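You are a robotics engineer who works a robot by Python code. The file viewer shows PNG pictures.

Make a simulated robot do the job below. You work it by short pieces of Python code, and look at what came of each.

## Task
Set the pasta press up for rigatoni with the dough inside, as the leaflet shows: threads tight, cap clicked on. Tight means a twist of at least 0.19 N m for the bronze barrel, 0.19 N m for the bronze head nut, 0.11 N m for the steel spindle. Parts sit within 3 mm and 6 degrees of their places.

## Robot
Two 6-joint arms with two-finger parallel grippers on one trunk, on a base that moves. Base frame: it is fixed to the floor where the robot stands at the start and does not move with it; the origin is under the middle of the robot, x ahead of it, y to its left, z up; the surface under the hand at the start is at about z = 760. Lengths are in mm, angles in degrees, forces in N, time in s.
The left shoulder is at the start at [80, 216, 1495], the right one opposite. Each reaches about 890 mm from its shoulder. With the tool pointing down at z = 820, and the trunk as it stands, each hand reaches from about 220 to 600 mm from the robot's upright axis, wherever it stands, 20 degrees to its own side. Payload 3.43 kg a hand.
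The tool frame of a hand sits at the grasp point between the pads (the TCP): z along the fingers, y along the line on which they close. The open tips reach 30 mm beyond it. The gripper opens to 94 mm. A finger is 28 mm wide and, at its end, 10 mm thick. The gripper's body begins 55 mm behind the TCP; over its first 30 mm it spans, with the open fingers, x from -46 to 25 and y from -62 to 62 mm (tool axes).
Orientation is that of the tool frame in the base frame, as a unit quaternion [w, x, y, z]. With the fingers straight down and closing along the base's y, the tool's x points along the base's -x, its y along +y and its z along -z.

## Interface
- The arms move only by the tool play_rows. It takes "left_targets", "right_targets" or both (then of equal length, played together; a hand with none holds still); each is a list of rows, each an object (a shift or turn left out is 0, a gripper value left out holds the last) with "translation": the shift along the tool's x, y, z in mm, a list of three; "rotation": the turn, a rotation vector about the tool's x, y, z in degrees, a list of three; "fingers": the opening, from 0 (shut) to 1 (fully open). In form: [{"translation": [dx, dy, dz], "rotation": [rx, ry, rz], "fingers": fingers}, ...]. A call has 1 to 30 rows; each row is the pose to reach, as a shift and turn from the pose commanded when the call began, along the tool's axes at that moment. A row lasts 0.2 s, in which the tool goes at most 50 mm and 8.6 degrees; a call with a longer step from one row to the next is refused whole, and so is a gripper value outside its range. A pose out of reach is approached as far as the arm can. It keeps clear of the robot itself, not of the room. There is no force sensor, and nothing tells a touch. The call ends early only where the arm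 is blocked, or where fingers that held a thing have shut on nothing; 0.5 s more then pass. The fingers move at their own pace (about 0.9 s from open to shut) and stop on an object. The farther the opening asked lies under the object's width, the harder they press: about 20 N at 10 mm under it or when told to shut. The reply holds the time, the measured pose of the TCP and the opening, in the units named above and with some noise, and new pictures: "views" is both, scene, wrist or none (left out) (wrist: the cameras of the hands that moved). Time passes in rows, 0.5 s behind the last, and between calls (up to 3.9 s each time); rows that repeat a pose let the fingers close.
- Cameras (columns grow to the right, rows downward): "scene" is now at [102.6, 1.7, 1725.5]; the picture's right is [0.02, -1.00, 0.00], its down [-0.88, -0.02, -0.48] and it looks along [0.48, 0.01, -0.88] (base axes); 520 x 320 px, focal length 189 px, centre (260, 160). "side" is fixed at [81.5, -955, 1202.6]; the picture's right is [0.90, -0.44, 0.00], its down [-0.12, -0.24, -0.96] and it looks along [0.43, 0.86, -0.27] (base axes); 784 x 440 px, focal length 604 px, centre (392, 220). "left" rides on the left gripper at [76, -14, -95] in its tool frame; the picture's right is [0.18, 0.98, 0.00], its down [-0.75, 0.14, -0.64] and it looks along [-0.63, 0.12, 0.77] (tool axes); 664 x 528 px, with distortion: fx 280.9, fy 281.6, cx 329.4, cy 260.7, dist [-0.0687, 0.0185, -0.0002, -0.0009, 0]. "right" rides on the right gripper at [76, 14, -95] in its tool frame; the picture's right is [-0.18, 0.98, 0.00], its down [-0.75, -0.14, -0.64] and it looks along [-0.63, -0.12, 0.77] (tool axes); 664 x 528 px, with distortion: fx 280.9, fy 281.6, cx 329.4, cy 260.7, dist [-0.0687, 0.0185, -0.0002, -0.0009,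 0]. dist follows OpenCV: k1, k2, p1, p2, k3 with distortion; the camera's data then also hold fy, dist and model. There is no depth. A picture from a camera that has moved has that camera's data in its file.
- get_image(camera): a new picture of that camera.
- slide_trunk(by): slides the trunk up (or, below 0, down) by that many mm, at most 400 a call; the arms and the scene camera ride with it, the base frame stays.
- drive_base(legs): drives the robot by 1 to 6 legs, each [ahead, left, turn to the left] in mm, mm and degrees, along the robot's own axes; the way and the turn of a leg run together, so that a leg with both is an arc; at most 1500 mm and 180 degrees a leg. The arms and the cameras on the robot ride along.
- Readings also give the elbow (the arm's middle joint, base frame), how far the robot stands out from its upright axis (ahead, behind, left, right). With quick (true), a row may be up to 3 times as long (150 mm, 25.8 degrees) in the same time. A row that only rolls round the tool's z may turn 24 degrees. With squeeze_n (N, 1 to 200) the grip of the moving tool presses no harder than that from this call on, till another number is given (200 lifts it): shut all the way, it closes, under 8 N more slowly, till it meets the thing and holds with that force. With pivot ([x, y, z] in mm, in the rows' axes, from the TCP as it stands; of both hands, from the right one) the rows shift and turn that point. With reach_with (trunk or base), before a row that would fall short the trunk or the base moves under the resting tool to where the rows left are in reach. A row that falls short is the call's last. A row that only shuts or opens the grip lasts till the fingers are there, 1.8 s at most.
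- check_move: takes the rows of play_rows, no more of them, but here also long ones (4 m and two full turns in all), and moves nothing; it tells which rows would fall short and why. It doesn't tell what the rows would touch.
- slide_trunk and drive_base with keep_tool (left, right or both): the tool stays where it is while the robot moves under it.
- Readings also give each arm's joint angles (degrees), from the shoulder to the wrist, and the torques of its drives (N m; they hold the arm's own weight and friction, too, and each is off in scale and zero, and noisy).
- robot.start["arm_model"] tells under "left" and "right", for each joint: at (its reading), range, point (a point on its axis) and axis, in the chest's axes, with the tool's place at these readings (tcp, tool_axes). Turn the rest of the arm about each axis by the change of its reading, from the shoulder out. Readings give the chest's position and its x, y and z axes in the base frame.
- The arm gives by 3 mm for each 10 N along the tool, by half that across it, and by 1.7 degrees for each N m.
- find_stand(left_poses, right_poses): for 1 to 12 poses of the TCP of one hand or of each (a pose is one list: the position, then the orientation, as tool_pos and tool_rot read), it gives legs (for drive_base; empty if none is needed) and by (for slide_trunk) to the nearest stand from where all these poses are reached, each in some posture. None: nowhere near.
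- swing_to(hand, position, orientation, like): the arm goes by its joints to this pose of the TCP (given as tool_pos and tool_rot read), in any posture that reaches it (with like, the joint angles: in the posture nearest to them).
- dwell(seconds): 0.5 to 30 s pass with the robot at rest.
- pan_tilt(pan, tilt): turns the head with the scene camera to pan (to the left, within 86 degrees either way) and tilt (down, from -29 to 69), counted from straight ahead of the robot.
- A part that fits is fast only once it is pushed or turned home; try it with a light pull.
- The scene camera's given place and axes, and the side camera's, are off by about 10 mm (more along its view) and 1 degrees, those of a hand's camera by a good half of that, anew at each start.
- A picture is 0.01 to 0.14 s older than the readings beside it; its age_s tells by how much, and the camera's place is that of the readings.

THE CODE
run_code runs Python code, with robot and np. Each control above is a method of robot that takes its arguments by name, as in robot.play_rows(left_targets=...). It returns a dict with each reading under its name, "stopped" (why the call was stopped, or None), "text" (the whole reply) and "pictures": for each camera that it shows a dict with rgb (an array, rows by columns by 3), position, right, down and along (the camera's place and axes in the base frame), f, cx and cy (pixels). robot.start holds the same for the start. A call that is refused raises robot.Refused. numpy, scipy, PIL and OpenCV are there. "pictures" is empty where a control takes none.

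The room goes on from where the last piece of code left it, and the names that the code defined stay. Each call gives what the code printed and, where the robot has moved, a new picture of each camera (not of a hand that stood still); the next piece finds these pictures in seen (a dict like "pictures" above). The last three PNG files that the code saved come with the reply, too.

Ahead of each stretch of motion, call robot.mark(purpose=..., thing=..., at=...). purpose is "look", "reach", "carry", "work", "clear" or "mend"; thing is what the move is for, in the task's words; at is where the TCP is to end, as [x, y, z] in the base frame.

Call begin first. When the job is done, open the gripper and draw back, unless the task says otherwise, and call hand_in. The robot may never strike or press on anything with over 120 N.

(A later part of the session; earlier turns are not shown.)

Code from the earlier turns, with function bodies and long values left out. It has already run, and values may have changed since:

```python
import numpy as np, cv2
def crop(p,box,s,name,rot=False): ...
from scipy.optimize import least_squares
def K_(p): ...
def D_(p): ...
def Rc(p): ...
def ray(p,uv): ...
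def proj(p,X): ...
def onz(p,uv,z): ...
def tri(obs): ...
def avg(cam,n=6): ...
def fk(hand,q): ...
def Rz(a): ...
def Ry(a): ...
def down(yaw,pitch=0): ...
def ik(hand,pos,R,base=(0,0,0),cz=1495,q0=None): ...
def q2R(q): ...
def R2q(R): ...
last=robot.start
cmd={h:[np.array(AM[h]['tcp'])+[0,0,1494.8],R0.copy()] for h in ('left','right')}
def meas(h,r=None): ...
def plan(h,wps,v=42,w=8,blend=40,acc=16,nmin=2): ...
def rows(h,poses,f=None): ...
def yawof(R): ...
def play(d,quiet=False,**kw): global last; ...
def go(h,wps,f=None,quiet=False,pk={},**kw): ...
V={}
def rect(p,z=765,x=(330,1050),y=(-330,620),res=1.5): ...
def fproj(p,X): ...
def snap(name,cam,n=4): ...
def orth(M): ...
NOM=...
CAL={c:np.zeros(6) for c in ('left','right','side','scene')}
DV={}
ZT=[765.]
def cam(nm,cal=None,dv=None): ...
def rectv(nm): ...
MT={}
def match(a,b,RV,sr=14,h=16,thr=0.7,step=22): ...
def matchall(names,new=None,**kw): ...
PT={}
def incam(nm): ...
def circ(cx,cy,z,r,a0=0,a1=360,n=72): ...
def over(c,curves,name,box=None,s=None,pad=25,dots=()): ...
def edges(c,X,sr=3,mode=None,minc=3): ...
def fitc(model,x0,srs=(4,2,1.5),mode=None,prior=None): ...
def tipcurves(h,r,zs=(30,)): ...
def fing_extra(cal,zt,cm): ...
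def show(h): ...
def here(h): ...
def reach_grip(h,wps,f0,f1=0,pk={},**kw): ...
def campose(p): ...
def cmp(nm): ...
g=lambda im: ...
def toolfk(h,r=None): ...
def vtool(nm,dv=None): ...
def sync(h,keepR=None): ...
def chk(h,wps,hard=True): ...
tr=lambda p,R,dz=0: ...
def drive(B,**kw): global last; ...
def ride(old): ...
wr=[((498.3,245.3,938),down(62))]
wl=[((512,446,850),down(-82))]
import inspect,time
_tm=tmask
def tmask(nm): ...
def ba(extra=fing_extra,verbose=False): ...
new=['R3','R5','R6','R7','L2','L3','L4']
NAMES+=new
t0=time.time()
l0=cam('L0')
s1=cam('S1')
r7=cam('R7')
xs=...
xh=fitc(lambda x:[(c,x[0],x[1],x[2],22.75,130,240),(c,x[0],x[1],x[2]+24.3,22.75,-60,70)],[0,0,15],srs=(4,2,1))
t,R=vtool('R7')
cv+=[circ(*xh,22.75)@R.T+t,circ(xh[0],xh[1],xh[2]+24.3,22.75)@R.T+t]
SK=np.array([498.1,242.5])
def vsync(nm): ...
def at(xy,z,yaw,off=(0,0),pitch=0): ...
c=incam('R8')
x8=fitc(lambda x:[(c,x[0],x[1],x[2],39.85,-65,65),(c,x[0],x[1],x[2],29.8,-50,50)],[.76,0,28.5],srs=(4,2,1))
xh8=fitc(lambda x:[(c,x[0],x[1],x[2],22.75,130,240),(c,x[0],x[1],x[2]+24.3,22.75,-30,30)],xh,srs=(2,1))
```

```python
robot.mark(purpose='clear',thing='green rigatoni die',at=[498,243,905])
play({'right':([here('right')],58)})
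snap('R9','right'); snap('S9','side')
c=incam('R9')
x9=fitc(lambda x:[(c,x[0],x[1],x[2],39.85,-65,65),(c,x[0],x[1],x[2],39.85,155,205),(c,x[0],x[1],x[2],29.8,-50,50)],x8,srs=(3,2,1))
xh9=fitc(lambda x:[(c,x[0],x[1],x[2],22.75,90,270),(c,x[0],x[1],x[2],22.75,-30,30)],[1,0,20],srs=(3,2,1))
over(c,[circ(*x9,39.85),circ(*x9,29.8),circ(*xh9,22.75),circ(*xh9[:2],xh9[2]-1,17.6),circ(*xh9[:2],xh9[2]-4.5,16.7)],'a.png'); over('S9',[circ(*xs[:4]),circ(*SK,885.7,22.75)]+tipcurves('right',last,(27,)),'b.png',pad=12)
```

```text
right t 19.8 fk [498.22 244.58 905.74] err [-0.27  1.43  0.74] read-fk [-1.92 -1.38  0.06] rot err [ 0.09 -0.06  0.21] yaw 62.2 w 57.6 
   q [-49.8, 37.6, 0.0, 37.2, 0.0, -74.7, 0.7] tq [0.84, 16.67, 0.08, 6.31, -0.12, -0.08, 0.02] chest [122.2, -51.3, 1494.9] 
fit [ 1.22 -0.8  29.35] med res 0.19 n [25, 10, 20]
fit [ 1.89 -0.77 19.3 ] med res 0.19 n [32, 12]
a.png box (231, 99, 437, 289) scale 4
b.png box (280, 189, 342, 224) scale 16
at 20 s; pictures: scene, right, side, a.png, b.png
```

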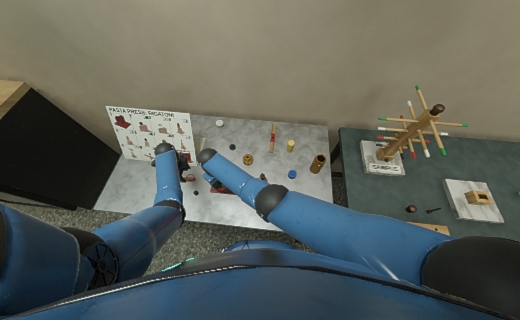

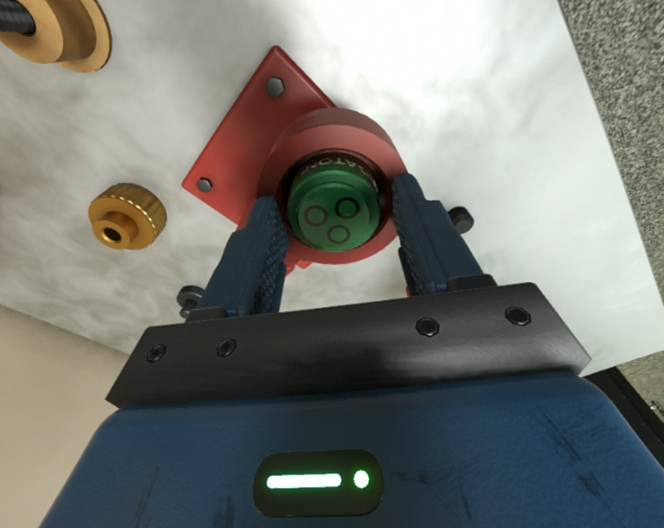

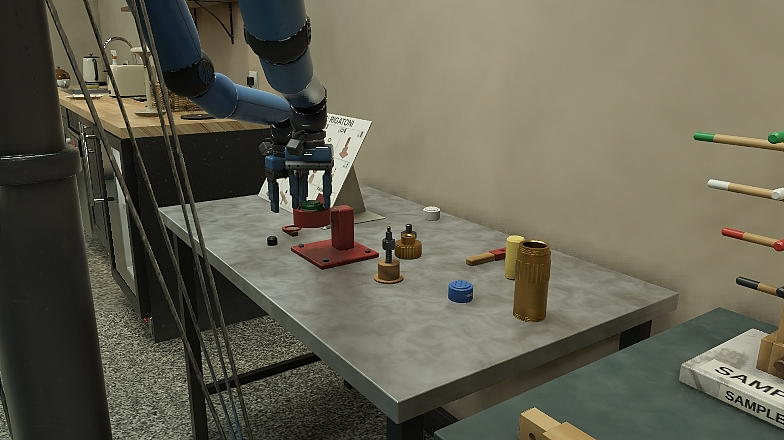

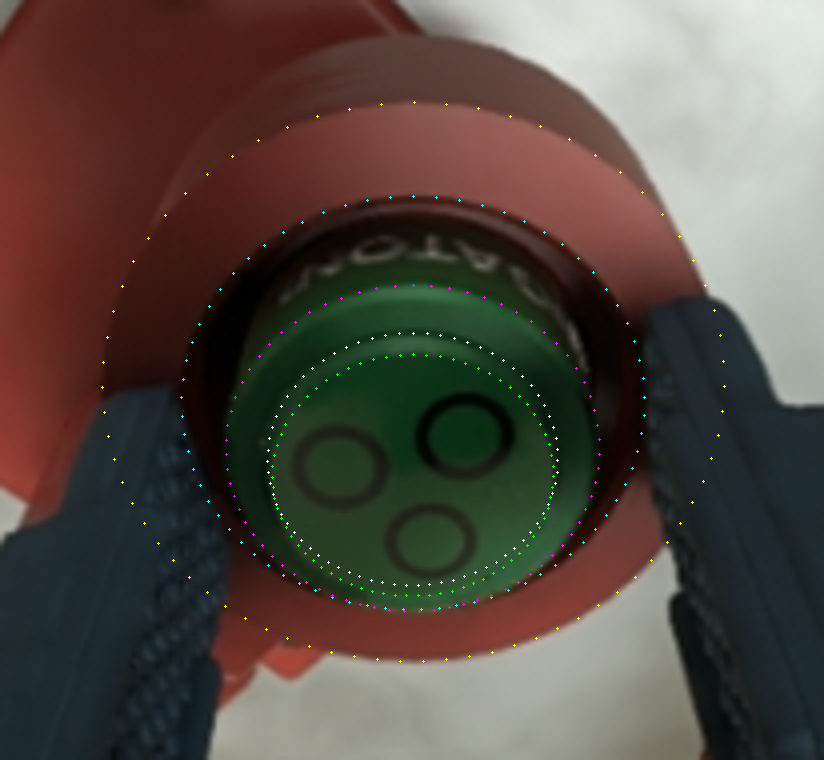

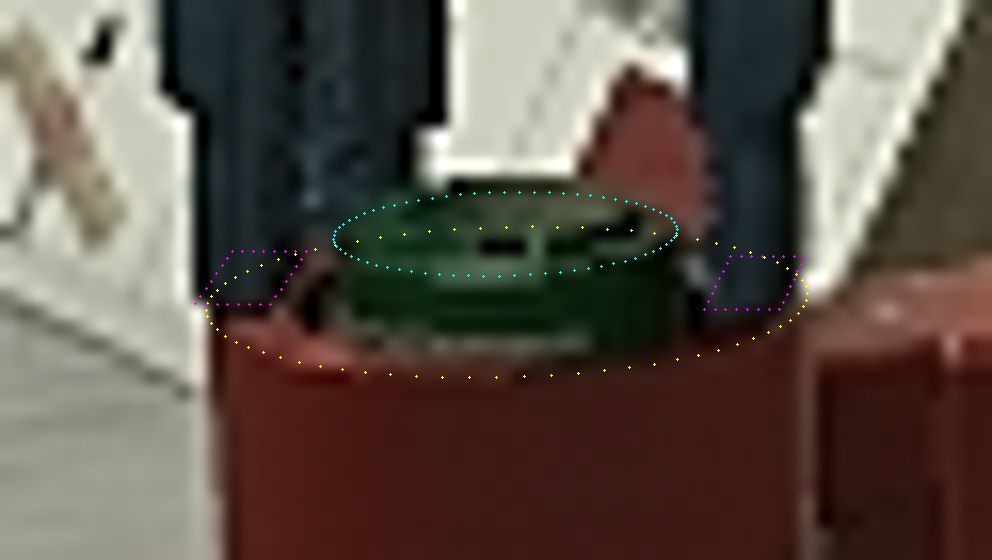

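```python
l4=cam('L4'); l2=cam('L2'); s5=cam('S5')
redm=lambda im:im[...,0]*1.0-im[...,1]*1.3
xr=fitc(lambda x:[(l4,x[0],x[1],x[2],x[3],190,360),(l4,x[0],x[1],x[2],x[4],20,170),(l0,x[0],x[1],x[2],x[3],-30,130),(l0,x[0],x[1],x[2],x[4],150,300),(l2,x[0],x[1],x[2],x[3],-100,50),(l2,x[0],x[1],x[2],x[4],80,230),
  (l4,x[0],x[1],x[5],x[3],20,170),(l4,x[0],x[1],x[5],x[4],200,350),(l2,x[0],x[1],x[5],x[3],80,230),(l2,x[0],x[1],x[5],x[4],-100,50)],[513,442,776.5,22.7,18.5,773.5],srs=(3,2,1),mode=redm)
cv=[circ(*xr[:4]),circ(*xr[:3],xr[4]),circ(*xr[:2],xr[5],xr[3])]
over(l4,cv,'a.png',pad=10)
r1=cam('R1')
X,e=tri([(r1,(62,426)),(s1,(534.5,245.3))]); print(X,e)
cv=[circ(*X,25.5),circ(*X[:2],ZT[0],26),circ(*X[:2],X[2]-14,28)]
over(r1,cv,'b.png',pad=10); over(s1,cv,'c.png',pad=10)
c=incam('L4'); print(onz(c,np.array([(279.2,201),(408.5,222.7),(391.8,262.5)]),27))
```

```text
fit [514.27 441.79 777.01  22.89  18.54 773.74] med res 0.11 n [33, 30, 32, 24, 30, 19, 30, 30, 28, 30]
a.png box (296, 156, 386, 240) scale 11
[ 732.23 -203.13  889.81] [array([-0.6,  1.5]), array([-0.1,  0.6])]
b.png box (9, 271, 180, 449) scale 5
c.png box (503, 231, 561, 333) scale 9
[[ 14.37 -32.81  27.  ]
 [ 14.41  32.01  27.  ]
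 [-12.06  32.03  27.  ]]
at 20 s; pictures: a.png, b.png, c.png
```

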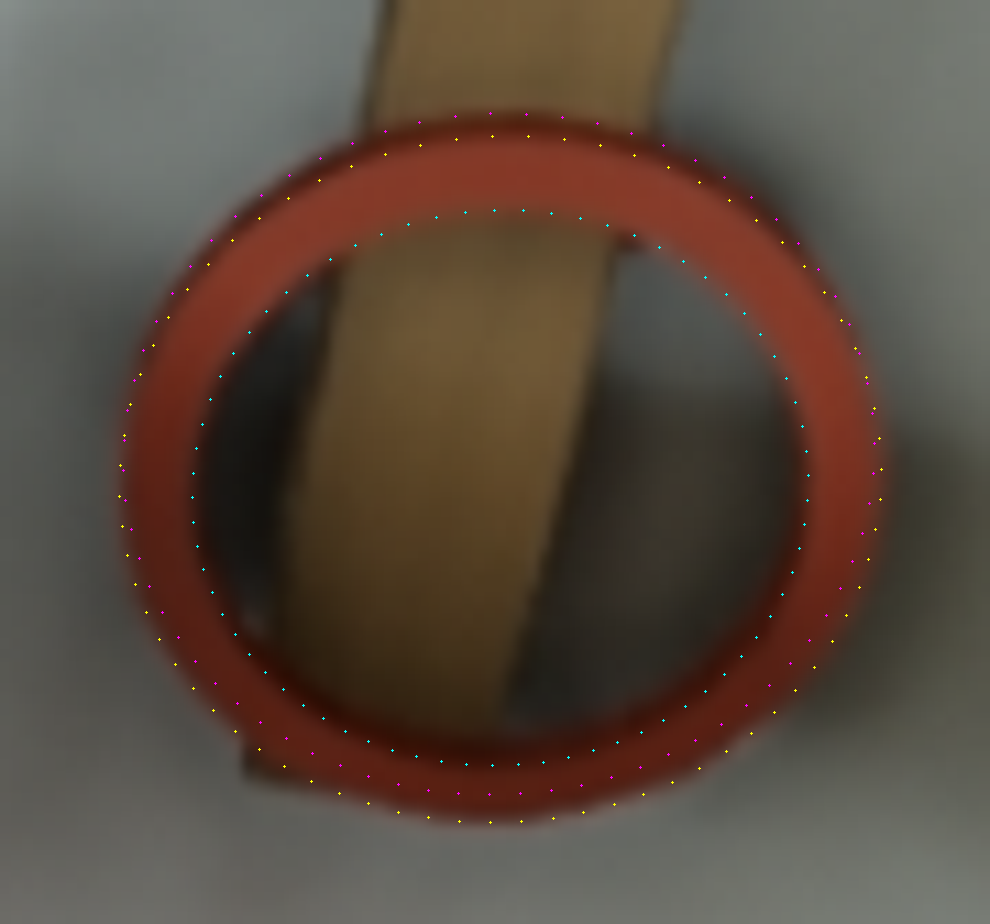

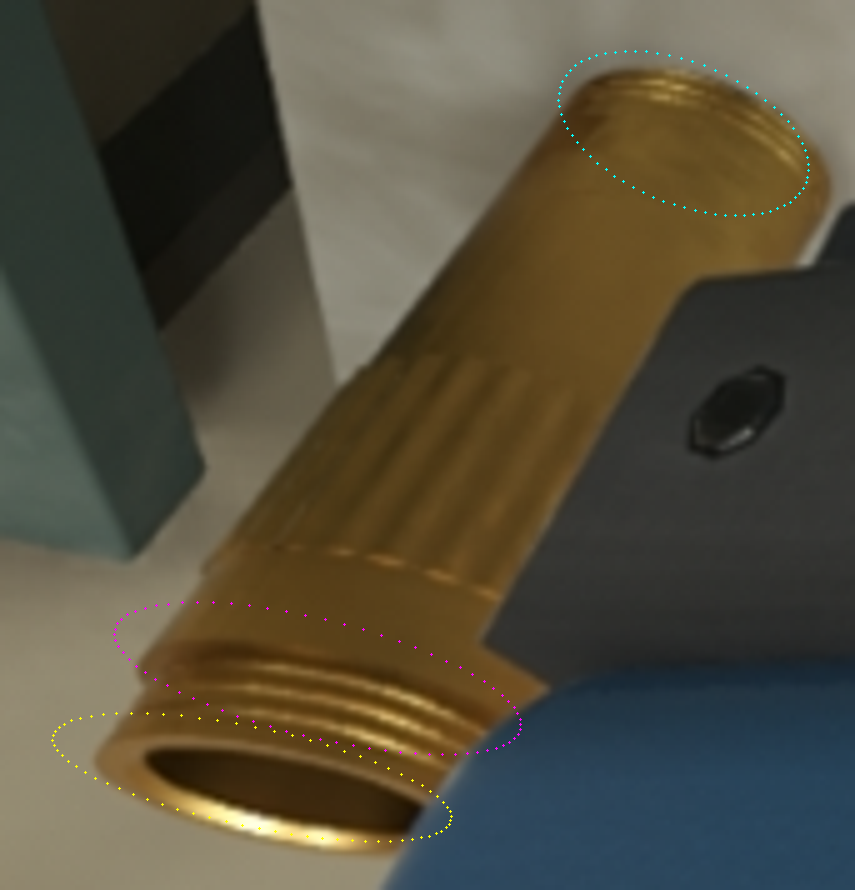

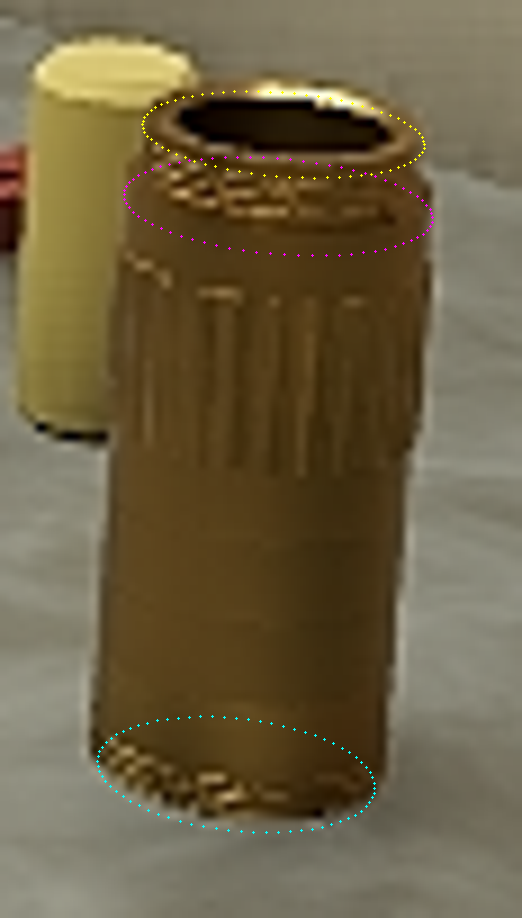

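```python
def go(h,wps,f=None,quiet=False,pk={},**kw):
    ps=plan(h,wps,**pk)
    if 'reach_with' not in kw: chk(h,ps[::-1][::max(1,len(ps)//28+1)][::-1])
    return play({h:(ps,f)},quiet,**kw)
robot.mark(purpose='reach',thing='bronze barrel',at=[736,-198,940])
go('right',[(cmd['right'][0]+[0,0,60],down(62)),((736,-198,955),down(140))],f=80,pk=dict(blend=30))
vsync('L4'); cmd['left'][1]=vtool('L4')[1]; cmd['left'][0]+=np.array(last['chest position'])-V['L4']['r']['chest position']
robot.mark(purpose='reach',thing='sealing ring',at=[514,442,798])
go('left',[at(xr,820,-82),at(xr,798.2,-82)],pk=dict(v=20,acc=10))
snap('R10','right'); snap('L5','left'); snap('S10','side')
c=incam('L5')
ringm=lambda c:(lambda x:[(c,x[0],x[1],x[2],22.9,100,260),(c,x[0],x[1],x[2],18.54,-75,75),(c,x[0],x[1],x[2]+3.27,22.9,-75,75),(c,x[0],x[1],x[2]+3.27,18.54,105,255)])
x5=fitc(ringm(c),[0,0,21.2],srs=(4,2,1),mode=redm)
t,R=toolfk('left')
over(c,[circ(*x5,22.9),circ(*x5,18.54)]+[(k-t)@R for k in tipcurves('left',last,(29,))],'a.png',pad=10)
over('S10',[circ(*xr[:4])]+tipcurves('left',last,(29,)),'b.png',pad=10)
```

```text
right t 23.5 fk [ 736.56 -197.2   954.79] err [ 0.56  0.8  -0.21] read-fk [-1.16 -1.3  -0.19] rot err [ 0.22 -0.19 -0.09] yaw 139.9 w 80.6 
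   q [7.8, 21.9, 0.0, 72.6, 0.2, -94.3, -134.6] tq [0.77, 15.74, -0.14, 7.02, -0.21, 0.01, 0.02] chest [122.5, -51.5, 1494.9] 
left t 25.1 fk [514.3  441.88 797.96] err [ 0.03  0.09 -0.24] read-fk [-1.4   0.62  0.24] rot err [ 0.11 -0.28 -0.06] yaw -82.1 w 64.1 
   q [23.1, 24.0, 0.0, 39.3, 0.1, -63.0, -118.3] tq [0.16, 14.17, 0.29, 5.2, 0.1, 0.11, -0.04] chest [122.7, -51.4, 1494.9] 
fit [-0.12 -0.24 22.11] med res 0.20 n [31, 30, 29, 30]
a.png box (248, 186, 435, 285) scale 5
b.png box (264, 214, 320, 244) scale 17
at 25 s; pictures: scene, right, left, side, a.png, b.png
```

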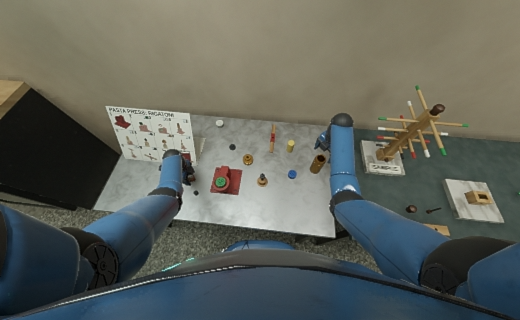

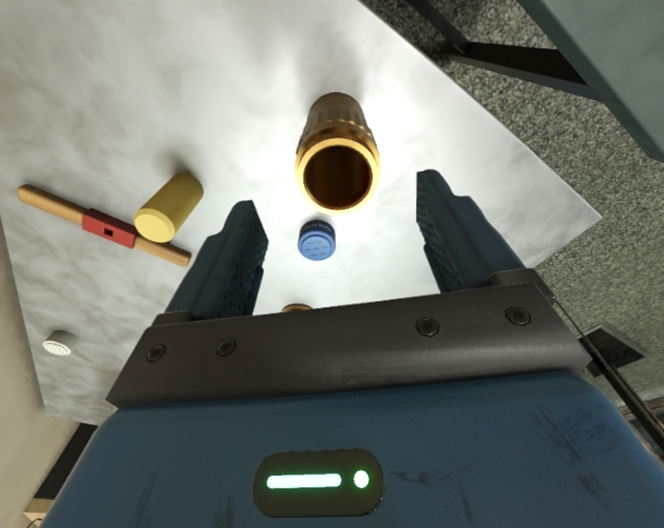

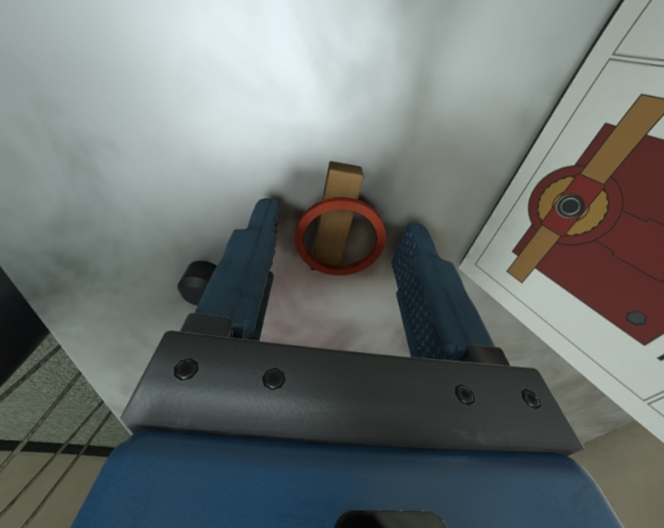

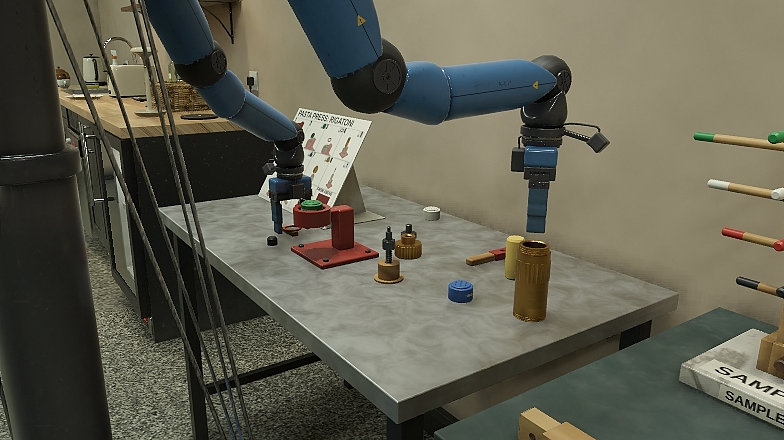

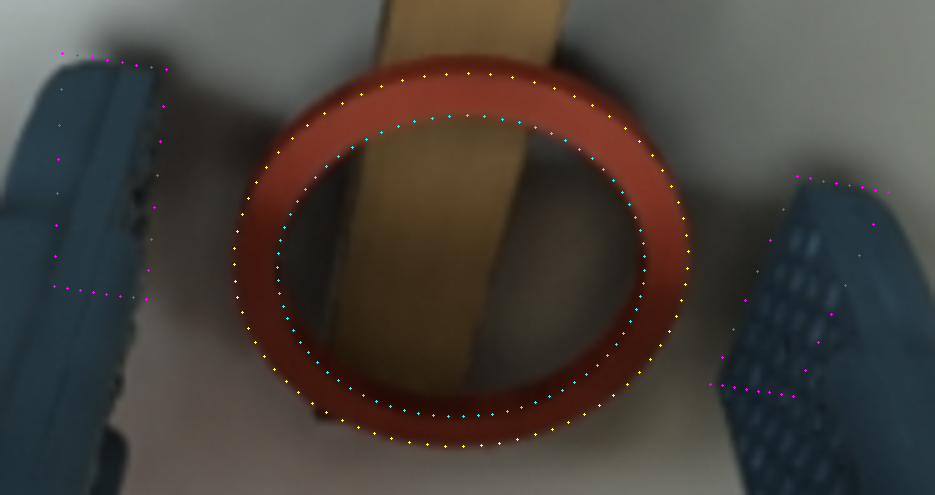

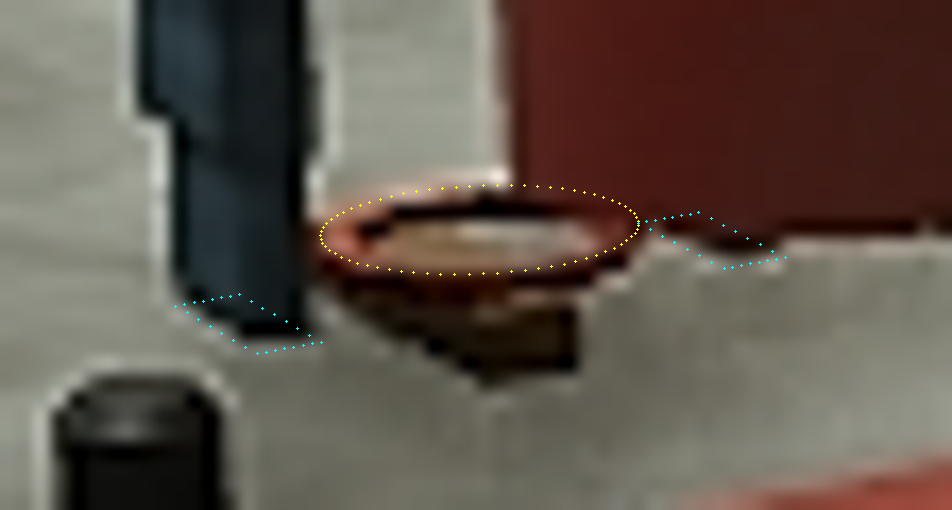

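```python
e=at(xr,796.4,-82)
play({'left':([e,e,e,e],[56,50,46,41])},squeeze_n=3)
snap('L6','left'); snap('S11','side')
c=incam('L6')
x6=fitc(ringm(c),[0,0,20.2],srs=(4,2,1),mode=redm)
over(c,[circ(*x6,22.9),circ(*x6,18.54)],'a.png',pad=40)
```

```text
left t 27.5 fk [514.19 442.32 796.31] err [-0.09  0.53 -0.09] read-fk [-0.69 -1.12 -1.41] rot err [ 0.12 -0.15 -0.1 ] yaw -82.1 w 45.6 
   q [23.1, 24.5, 0.0, 38.1, 0.0, -62.4, -118.3] tq [0.46, 13.69, 0.3, 5.54, 0.14, 0.0, -0.05] chest [122.7, -51.4, 1494.9] 
fit [ 0.18 -0.26 19.11] med res 0.24 n [29, 25, 24, 29]
a.png box (254, 163, 426, 318) scale 5
at 28 s; pictures: scene, left, side, a.png
```

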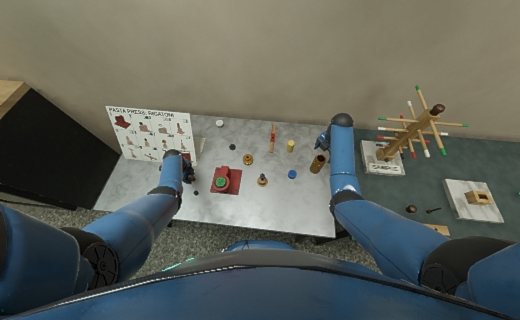

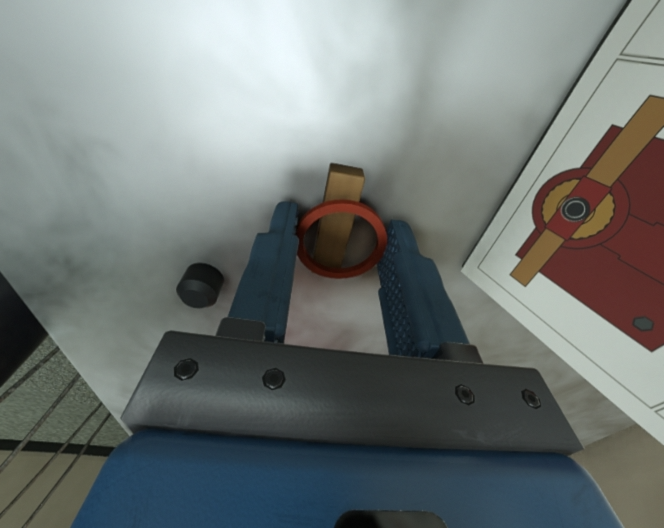

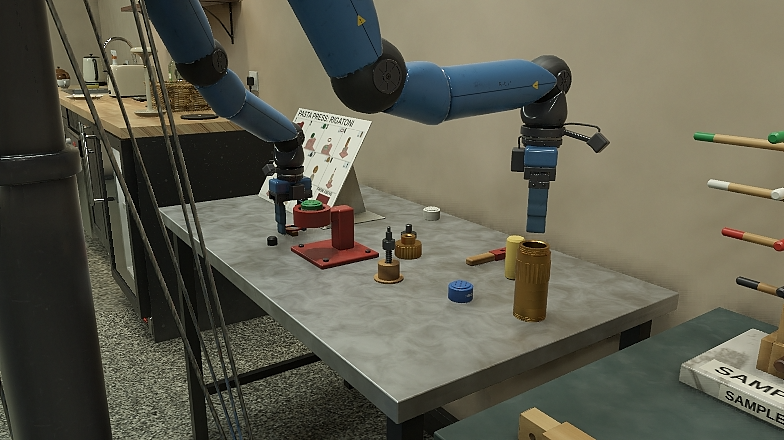

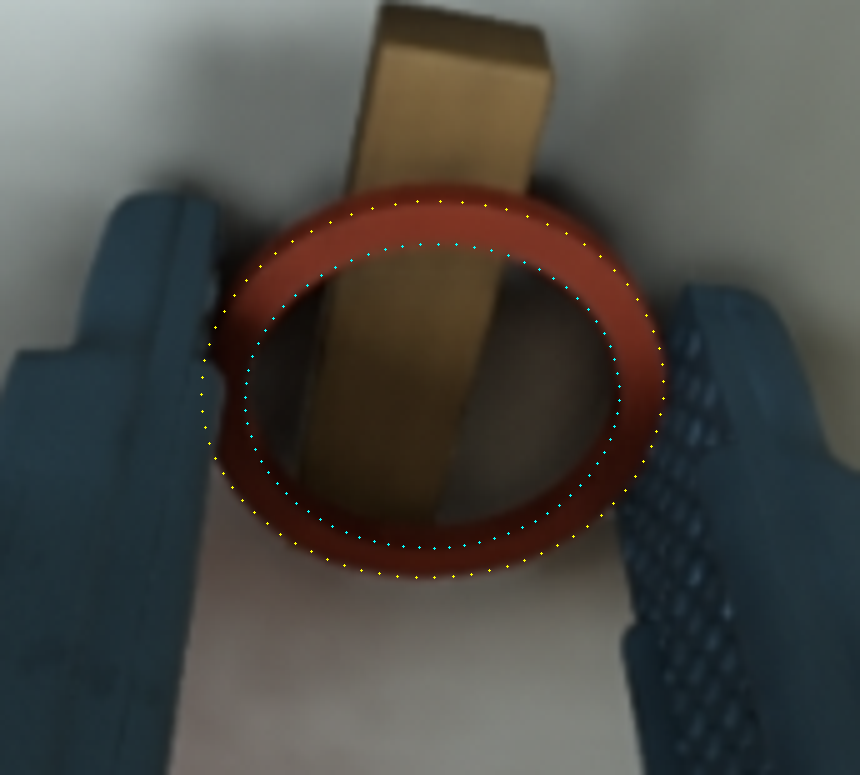

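```python
robot.mark(purpose='carry',thing='sealing ring',at=[498,243,910])
p0=cmd['left'][0]
go('left',[((p0[0],p0[1],850),down(-82)),((508,400,950),down(-82)),((*SK,948),down(-82)),((*SK,932),down(-82))],pk=dict(v=35,acc=10,blend=30))
snap('L7','left'); snap('S12','side')
c=incam('L7')
x7=fitc(ringm(c),x6,srs=(2,1),mode=redm)
t,R=vtool('L7')
cv=[circ(*x7,22.9)@R.T+t,circ(*x7,18.54)@R.T+t,circ(*xs[:4]),circ(*SK,886,22.75)]
over('L7',cv,'a.png',pad=20); over('S12',cv+tipcurves('left',last,(28,)),'b.png',pad=10)
```

```text
left t 30.8 fk [496.9  242.42 931.03] err [-1.2  -0.08 -0.97] read-fk [ 0.2  -0.82 -0.93] rot err [ 0.14 -0.17 -0.09] yaw -82.1 w 45.6 
   q [-2.4, -0.9, 0.0, 98.3, -0.1, -97.2, -92.8] tq [0.54, 7.64, 0.19, 6.2, 0.08, 0.1, -0.11] chest [122.6, -51.5, 1494.9] 
fit [ 0.31 -0.24 19.03] med res 0.21 n [29, 27, 22, 23]
a.png box (253, 120, 428, 298) scale 5
b.png box (282, 179, 340, 222) scale 17
at 31 s; pictures: scene, left, side, a.png, b.png
```

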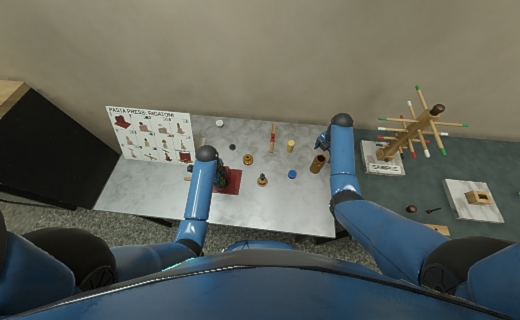

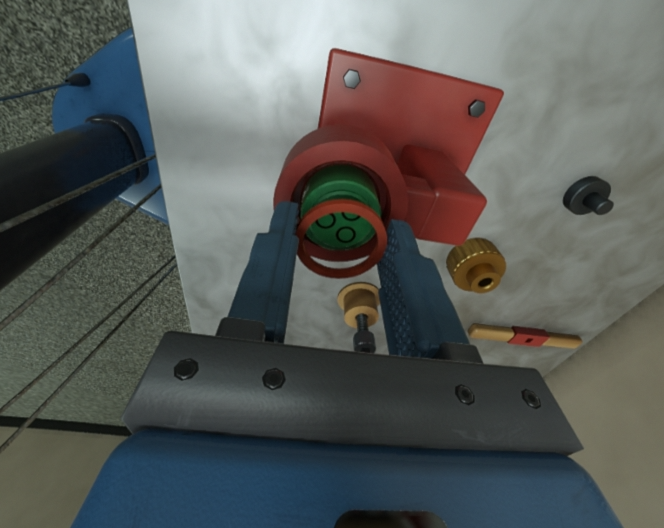

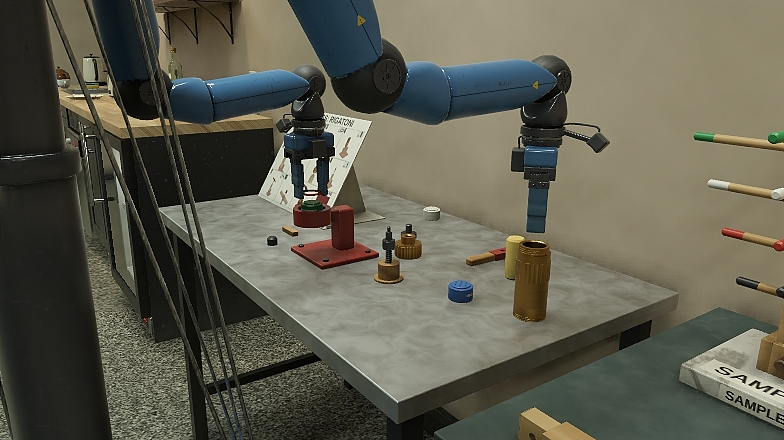

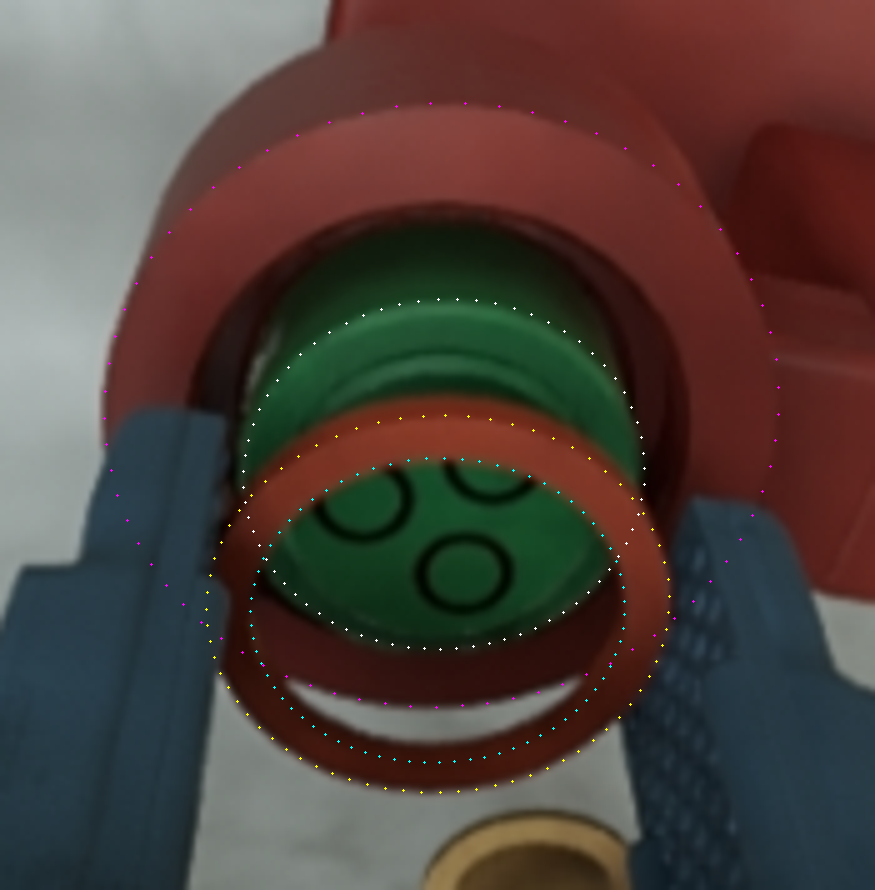

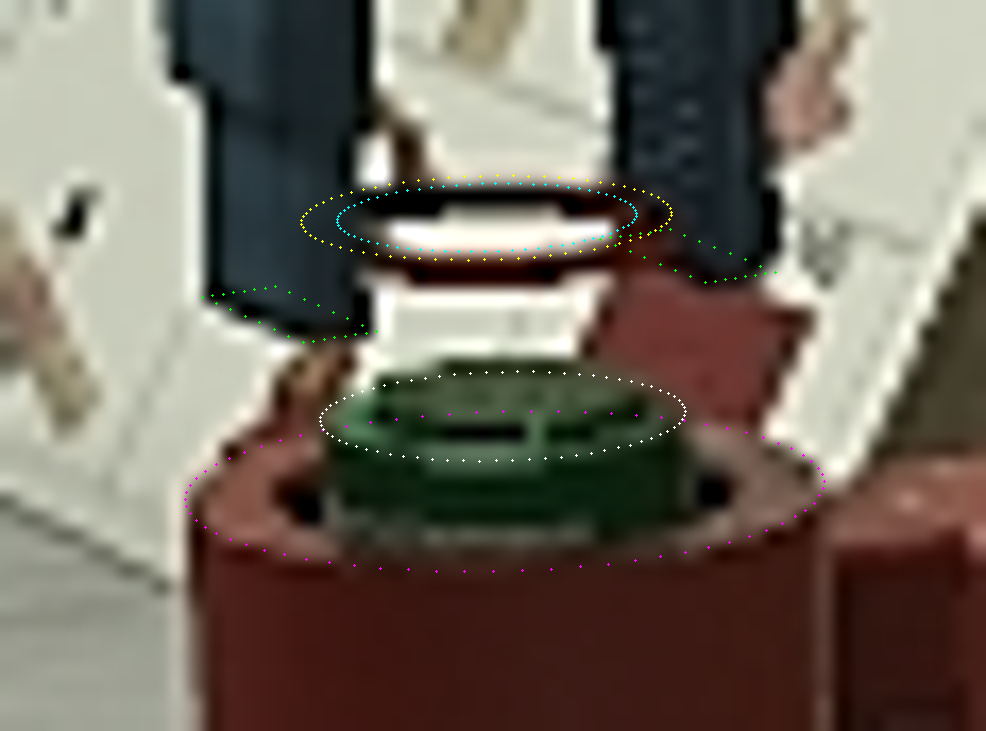

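```python
grn=lambda im:im[...,1]*1.0-im[...,0]*1.0
xk=fitc(lambda x:[(c,x[0],x[1],x[2],39.85,-90,60),(c,x[0],x[1],x[2],39.85,160,200)],[0,1,54],srs=(3,2,1))
xg=fitc(lambda x:[(c,x[0],x[1],x[2],22.75,-80,80),(c,x[0],x[1],x[2],22.75,140,220)],[0,1,45],srs=(3,2,1))
print(t,cmd['left'][0])
d=R@np.r_[xg[:2]-x7[:2],xg[2]-30]; print(d)
go('left',[(cmd['left'][0]+d,down(-82))],pk=dict(v=8,acc=6))
snap('L8','left'); snap('S13','side')
c=incam('L8')
x8r=fitc(ringm(c),x7,srs=(1.5,1),mode=redm)
xk8=fitc(lambda x:[(c,x[0],x[1],x[2],39.85,-70,60),(c,x[0],x[1],x[2],29.8,-50,50)],[0,0,39.5],srs=(3,2,1))
xg8=fitc(lambda x:[(c,x[0],x[1],x[2],22.75,-60,60)],xk8+xg-xk,srs=(1.5,1),prior=lambda x:(x[2]-(xk8+xg-xk)[2])*3)
t,R=vtool('L8')
cv=[circ(*x8r,22.9)@R.T+t,circ(*x8r,18.54)@R.T+t,circ(*xk8,39.85)@R.T+t,circ(*xg8,22.75)@R.T+t]
over('L8',cv,'a.png',pad=10); over('S13',cv[2:3],'b.png',pad=14)
```

```text
fit [ 0.1   0.83 54.39] med res 0.11 n [26, 8]
fit [ 0.31  0.77 44.64] med res 0.17 n [29, 16]
[496.87 241.79 930.85] [498.1 242.5 932. ]
[  1.04   0.16 -14.64]
left t 31.9 fk [497.01 242.49 916.02] err [-2.13 -0.17 -1.34] read-fk [-0.21 -0.29  0.78] rot err [ 0.12 -0.07 -0.1 ] yaw -82.1 w 45.6 
   q [-2.4, -0.8, 0.0, 95.5, -0.1, -94.6, -92.8] tq [0.5, 8.37, 0.37, 6.47, 0.11, 0.06, -0.09] chest [122.6, -51.4, 1494.9] 
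fit [ 0.3  -0.24 19.05] med res 0.39 n [23, 28, 25, 7]
fit [ 0.05  0.38 41.09] med res 0.13 n [19, 20]
fit [ 0.07  0.31 31.34] med res 0.06 n [23]
a.png box (258, 139, 422, 288) scale 6
b.png box (278, 189, 344, 227) scale 15
at 32 s; pictures: scene, left, side, a.png, b.png
```

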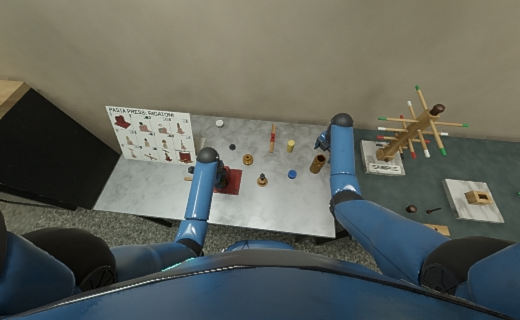

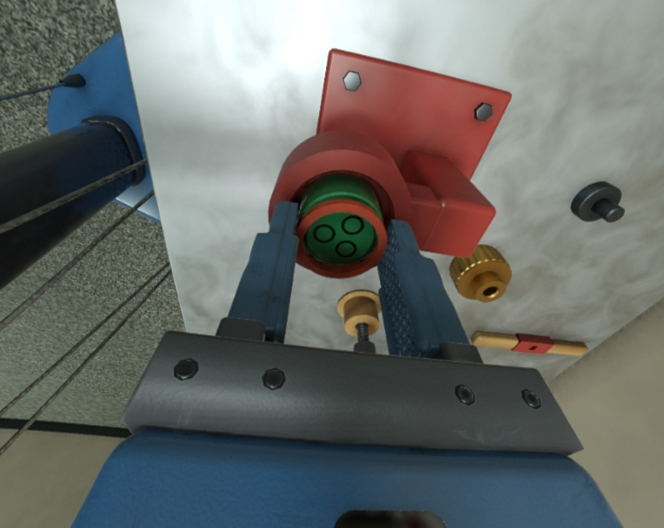

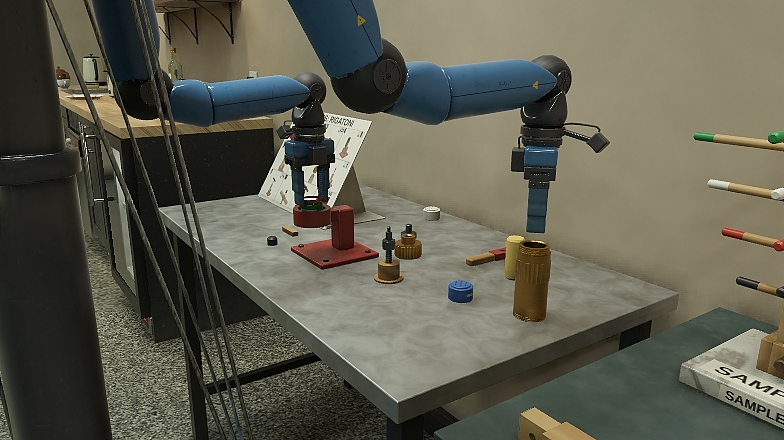

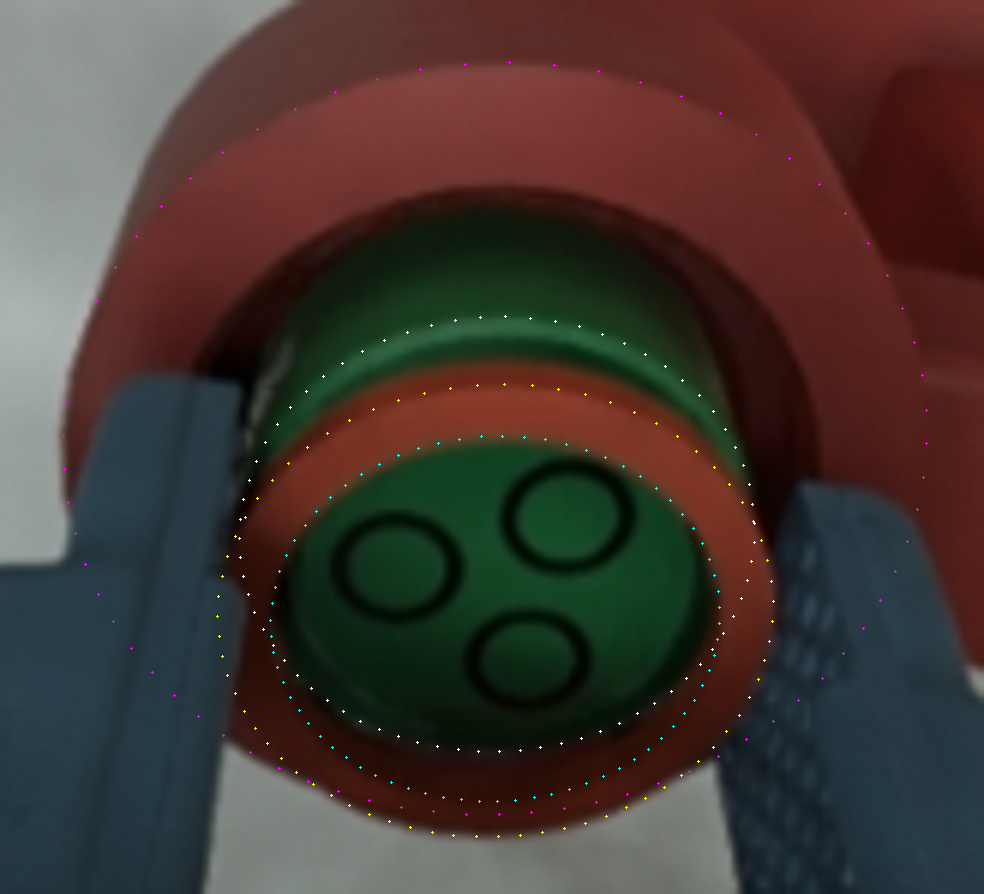

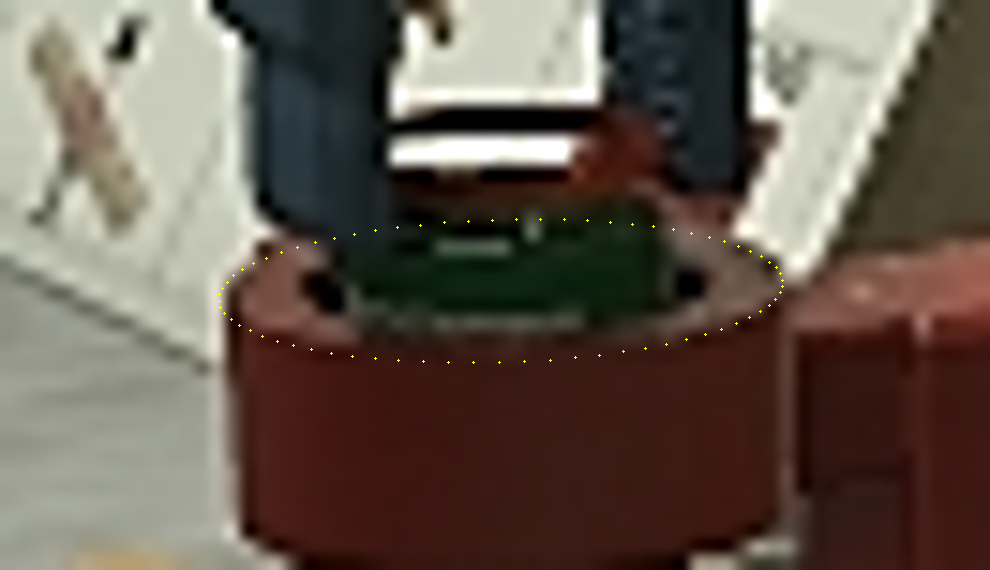

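```python
d=R@np.array([-.2,.55,7.2])
go('left',[(cmd['left'][0]+d*[1,1,.25],down(-82)),(cmd['left'][0]+d,down(-82))],pk=dict(v=3,acc=3))
snap('L9','left'); snap('S14','side')
c=incam('L9')
x9r=fitc(ringm(c),x7,srs=(1.5,1),mode=redm)
xk9=fitc(lambda x:[(c,x[0],x[1],x[2],39.85,-70,60),(c,x[0],x[1],x[2],29.8,-50,50)],[0,0,34],srs=(3,2,1))
over(c,[circ(*x9r,22.9),circ(*x9r,18.54),circ(*xk9,39.85)],'a.png',pad=10); crop(V['S14'],(278,185,344,227),15,'b.png')
```

```text
left t 32.9 fk [498.36 242.7  909.73] err [-1.37  0.16 -0.43] read-fk [-0.26 -0.9   0.07] rot err [ 0.13 -0.09 -0.1 ] yaw -82.1 w 45.7 
   q [-2.4, -0.5, 0.0, 94.0, -0.1, -93.4, -92.8] tq [0.3, 7.0, 0.34, 5.94, 0.15, 0.28, -0.05] chest [122.2, -51.6, 1495.0] 
fit [ 0.07 -0.22 18.59] med res 0.40 n [7, 24, 21, 21]
fit [ 0.08 -0.76 33.71] med res 0.12 n [22, 20]
a.png box (254, 144, 423, 292) scale 5
at 33 s; pictures: scene, left, side, a.png, b.png
```

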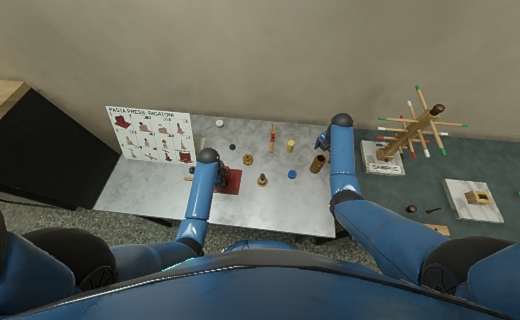

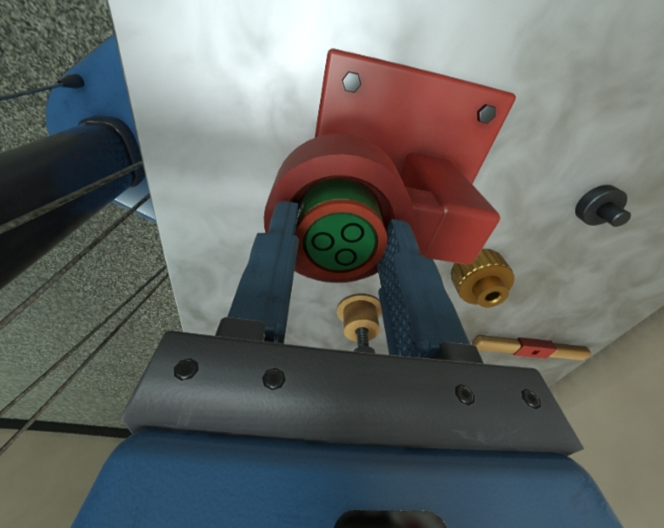

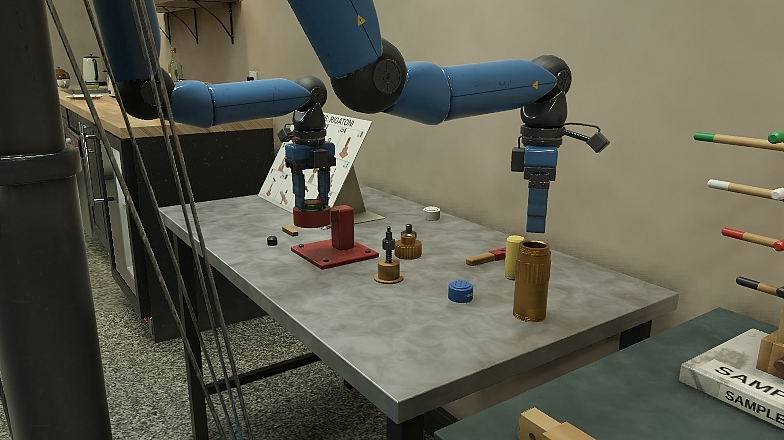

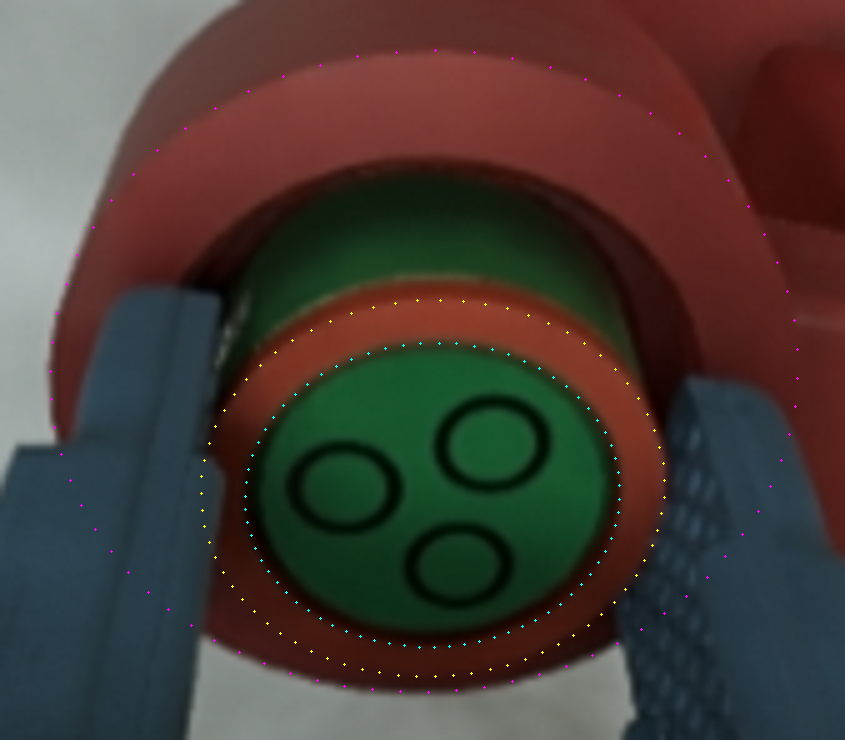

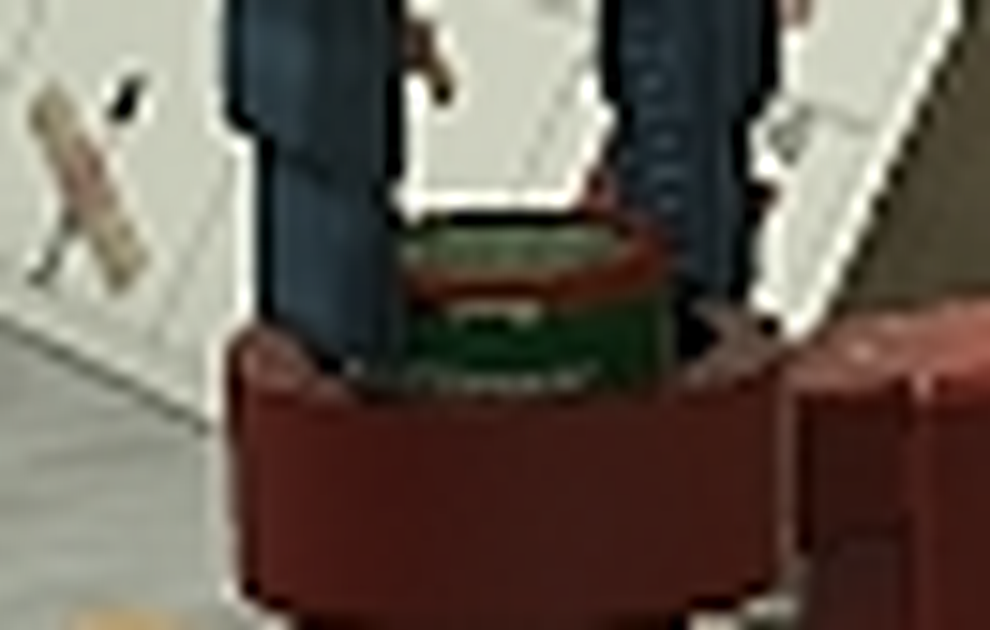

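```python
robot.mark(purpose='clear',thing='sealing ring',at=[498,243,910])
play({'left':([here('left')],56)})
snap('L10','left'); snap('S15','side')
c=incam('L10')
xk=fitc(lambda x:[(c,x[0],x[1],x[2],39.85,-70,60),(c,x[0],x[1],x[2],39.85,160,200),(c,x[0],x[1],x[2],29.8,-50,50)],xk9,srs=(3,2,1))
x10=fitc(lambda x:[(c,x[0],x[1],x[2],18.54,-85,85),(c,x[0],x[1],x[2]+3.27,22.9,-75,75)],[0,-.5,20],srs=(2,1),mode=redm)
over(c,[circ(*x10,22.9),circ(*x10,18.54),circ(*xk,39.85)],'a.png',pad=10); crop(V['S15'],(278,185,344,227),15,'b.png')
NAMES+=['L7','R10']; matchall(NAMES,new=['L7','R10'],sr=5,thr=.8); ba()
l7=cam('L7')
cv=[circ(758.5,286.5,793,6),circ(758.5,286.5,771,18),circ(758.5,286.5,ZT[0],18)]
over(l7,cv,'c.png',pad=10)
```

```text
left t 33.7 fk [498.69 242.72 909.45] err [-1.05  0.17 -0.72] read-fk [-0.49 -0.92 -0.15] rot err [ 0.16 -0.27 -0.1 ] yaw -82.1 w 55.6 
   q [-2.4, -0.6, 0.0, 94.1, -0.1, -93.2, -92.8] tq [0.45, 8.24, 0.28, 6.49, 0.12, -0.04, -0.07] chest [122.6, -51.5, 1494.9] 
fit [ 0.26 -0.95 32.56] med res 0.11 n [22, 8, 20]
fit [-1.07 -0.05 21.63] med res 0.15 n [14, 28]
a.png box (253, 144, 423, 293) scale 5
L0 L7 45 [-0.41 -0.09  0.96] | L1 L7 32 [-0.41 -0.09  0.98] | R0 L7 6 [-0.21  0.19  0.96] | S1 L7 9 [-0.1  -0.    0.89] | S1 R10 12 [-0.47  0.25  0.88] | R1 L7 4 [-0.31 -0.02  0.86] | R5 L7 5 [-0.19  0.1   0.97] | R6 L7 26 [-0.38  0.31  0.97] | R6 R10 8 [-0.53  1.09  0.94] | R7 L7 40 [-0.39  0.23  0.97] | R7 R10 15 [-0.33  0.92  0.97] | L2 L7 8 [-0.42 -0.22  0.96] | L7 R10 13 [0.19 0.49 0.96] | 
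left [ 4.58 -6.14  0.98  0.46 -0.19 -0.04] +- [0.47 0.5  0.98 0.05 0.05 0.05]
right [-3.08 -3.44 -4.93 -0.37 -0.25 -0.36] +- [0.47 0.26 0.9  0.05 0.05 0.05]
side [ 3.71 -4.34  3.96 -0.31  0.51 -0.2 ] +- [1.41 1.05 1.49 0.03 0.07 0.02]
zt 761.121274068532 0.9136960454840855
L0 [ 0.36  0.49  0.    0.04 -0.05 -0.02]
L1 [-0.01 -0.43 -0.3  -0.08  0.04  0.02]
L2 [ 0.33  0.27 -0.17  0.01  0.03 -0.03]
L3 [-0.86 -0.02  0.25  0.03 -0.04 -0.03]
L4 [ 0.15 -0.37 -0.06 -0.01  0.01  0.06]
L7 [ 0.08  0.17  0.2  -0.01 -0.01 -0.03]
R0 [ 0.66 -0.28  0.05  0.04 -0.06  0.06]
R1 [-0.12 -0.17  0.39  0.02 -0.03 -0.08]
R10 [ 0.23 -0.15 -0.29 -0.02 -0.02  0.  ]
R2 [ 0.24  0.13  0.59 -0.01  0.   -0.03]
R3 [-0.47  0.5  -0.88 -0.01 -0.01  0.06]
R5 [ 0.29 -0.32 -0.22 -0.04  0.01  0.01]
R6 [-0.91  0.22 -0.08 -0.   -0.01 -0.01]
R7 [-0.03 -0.1   0.51 -0.02  0.01 -0.01]
c.png box (554, 165, 621, 222) scale 14
at 34 s; pictures: scene, left, side, a.png, b.png, c.png
```

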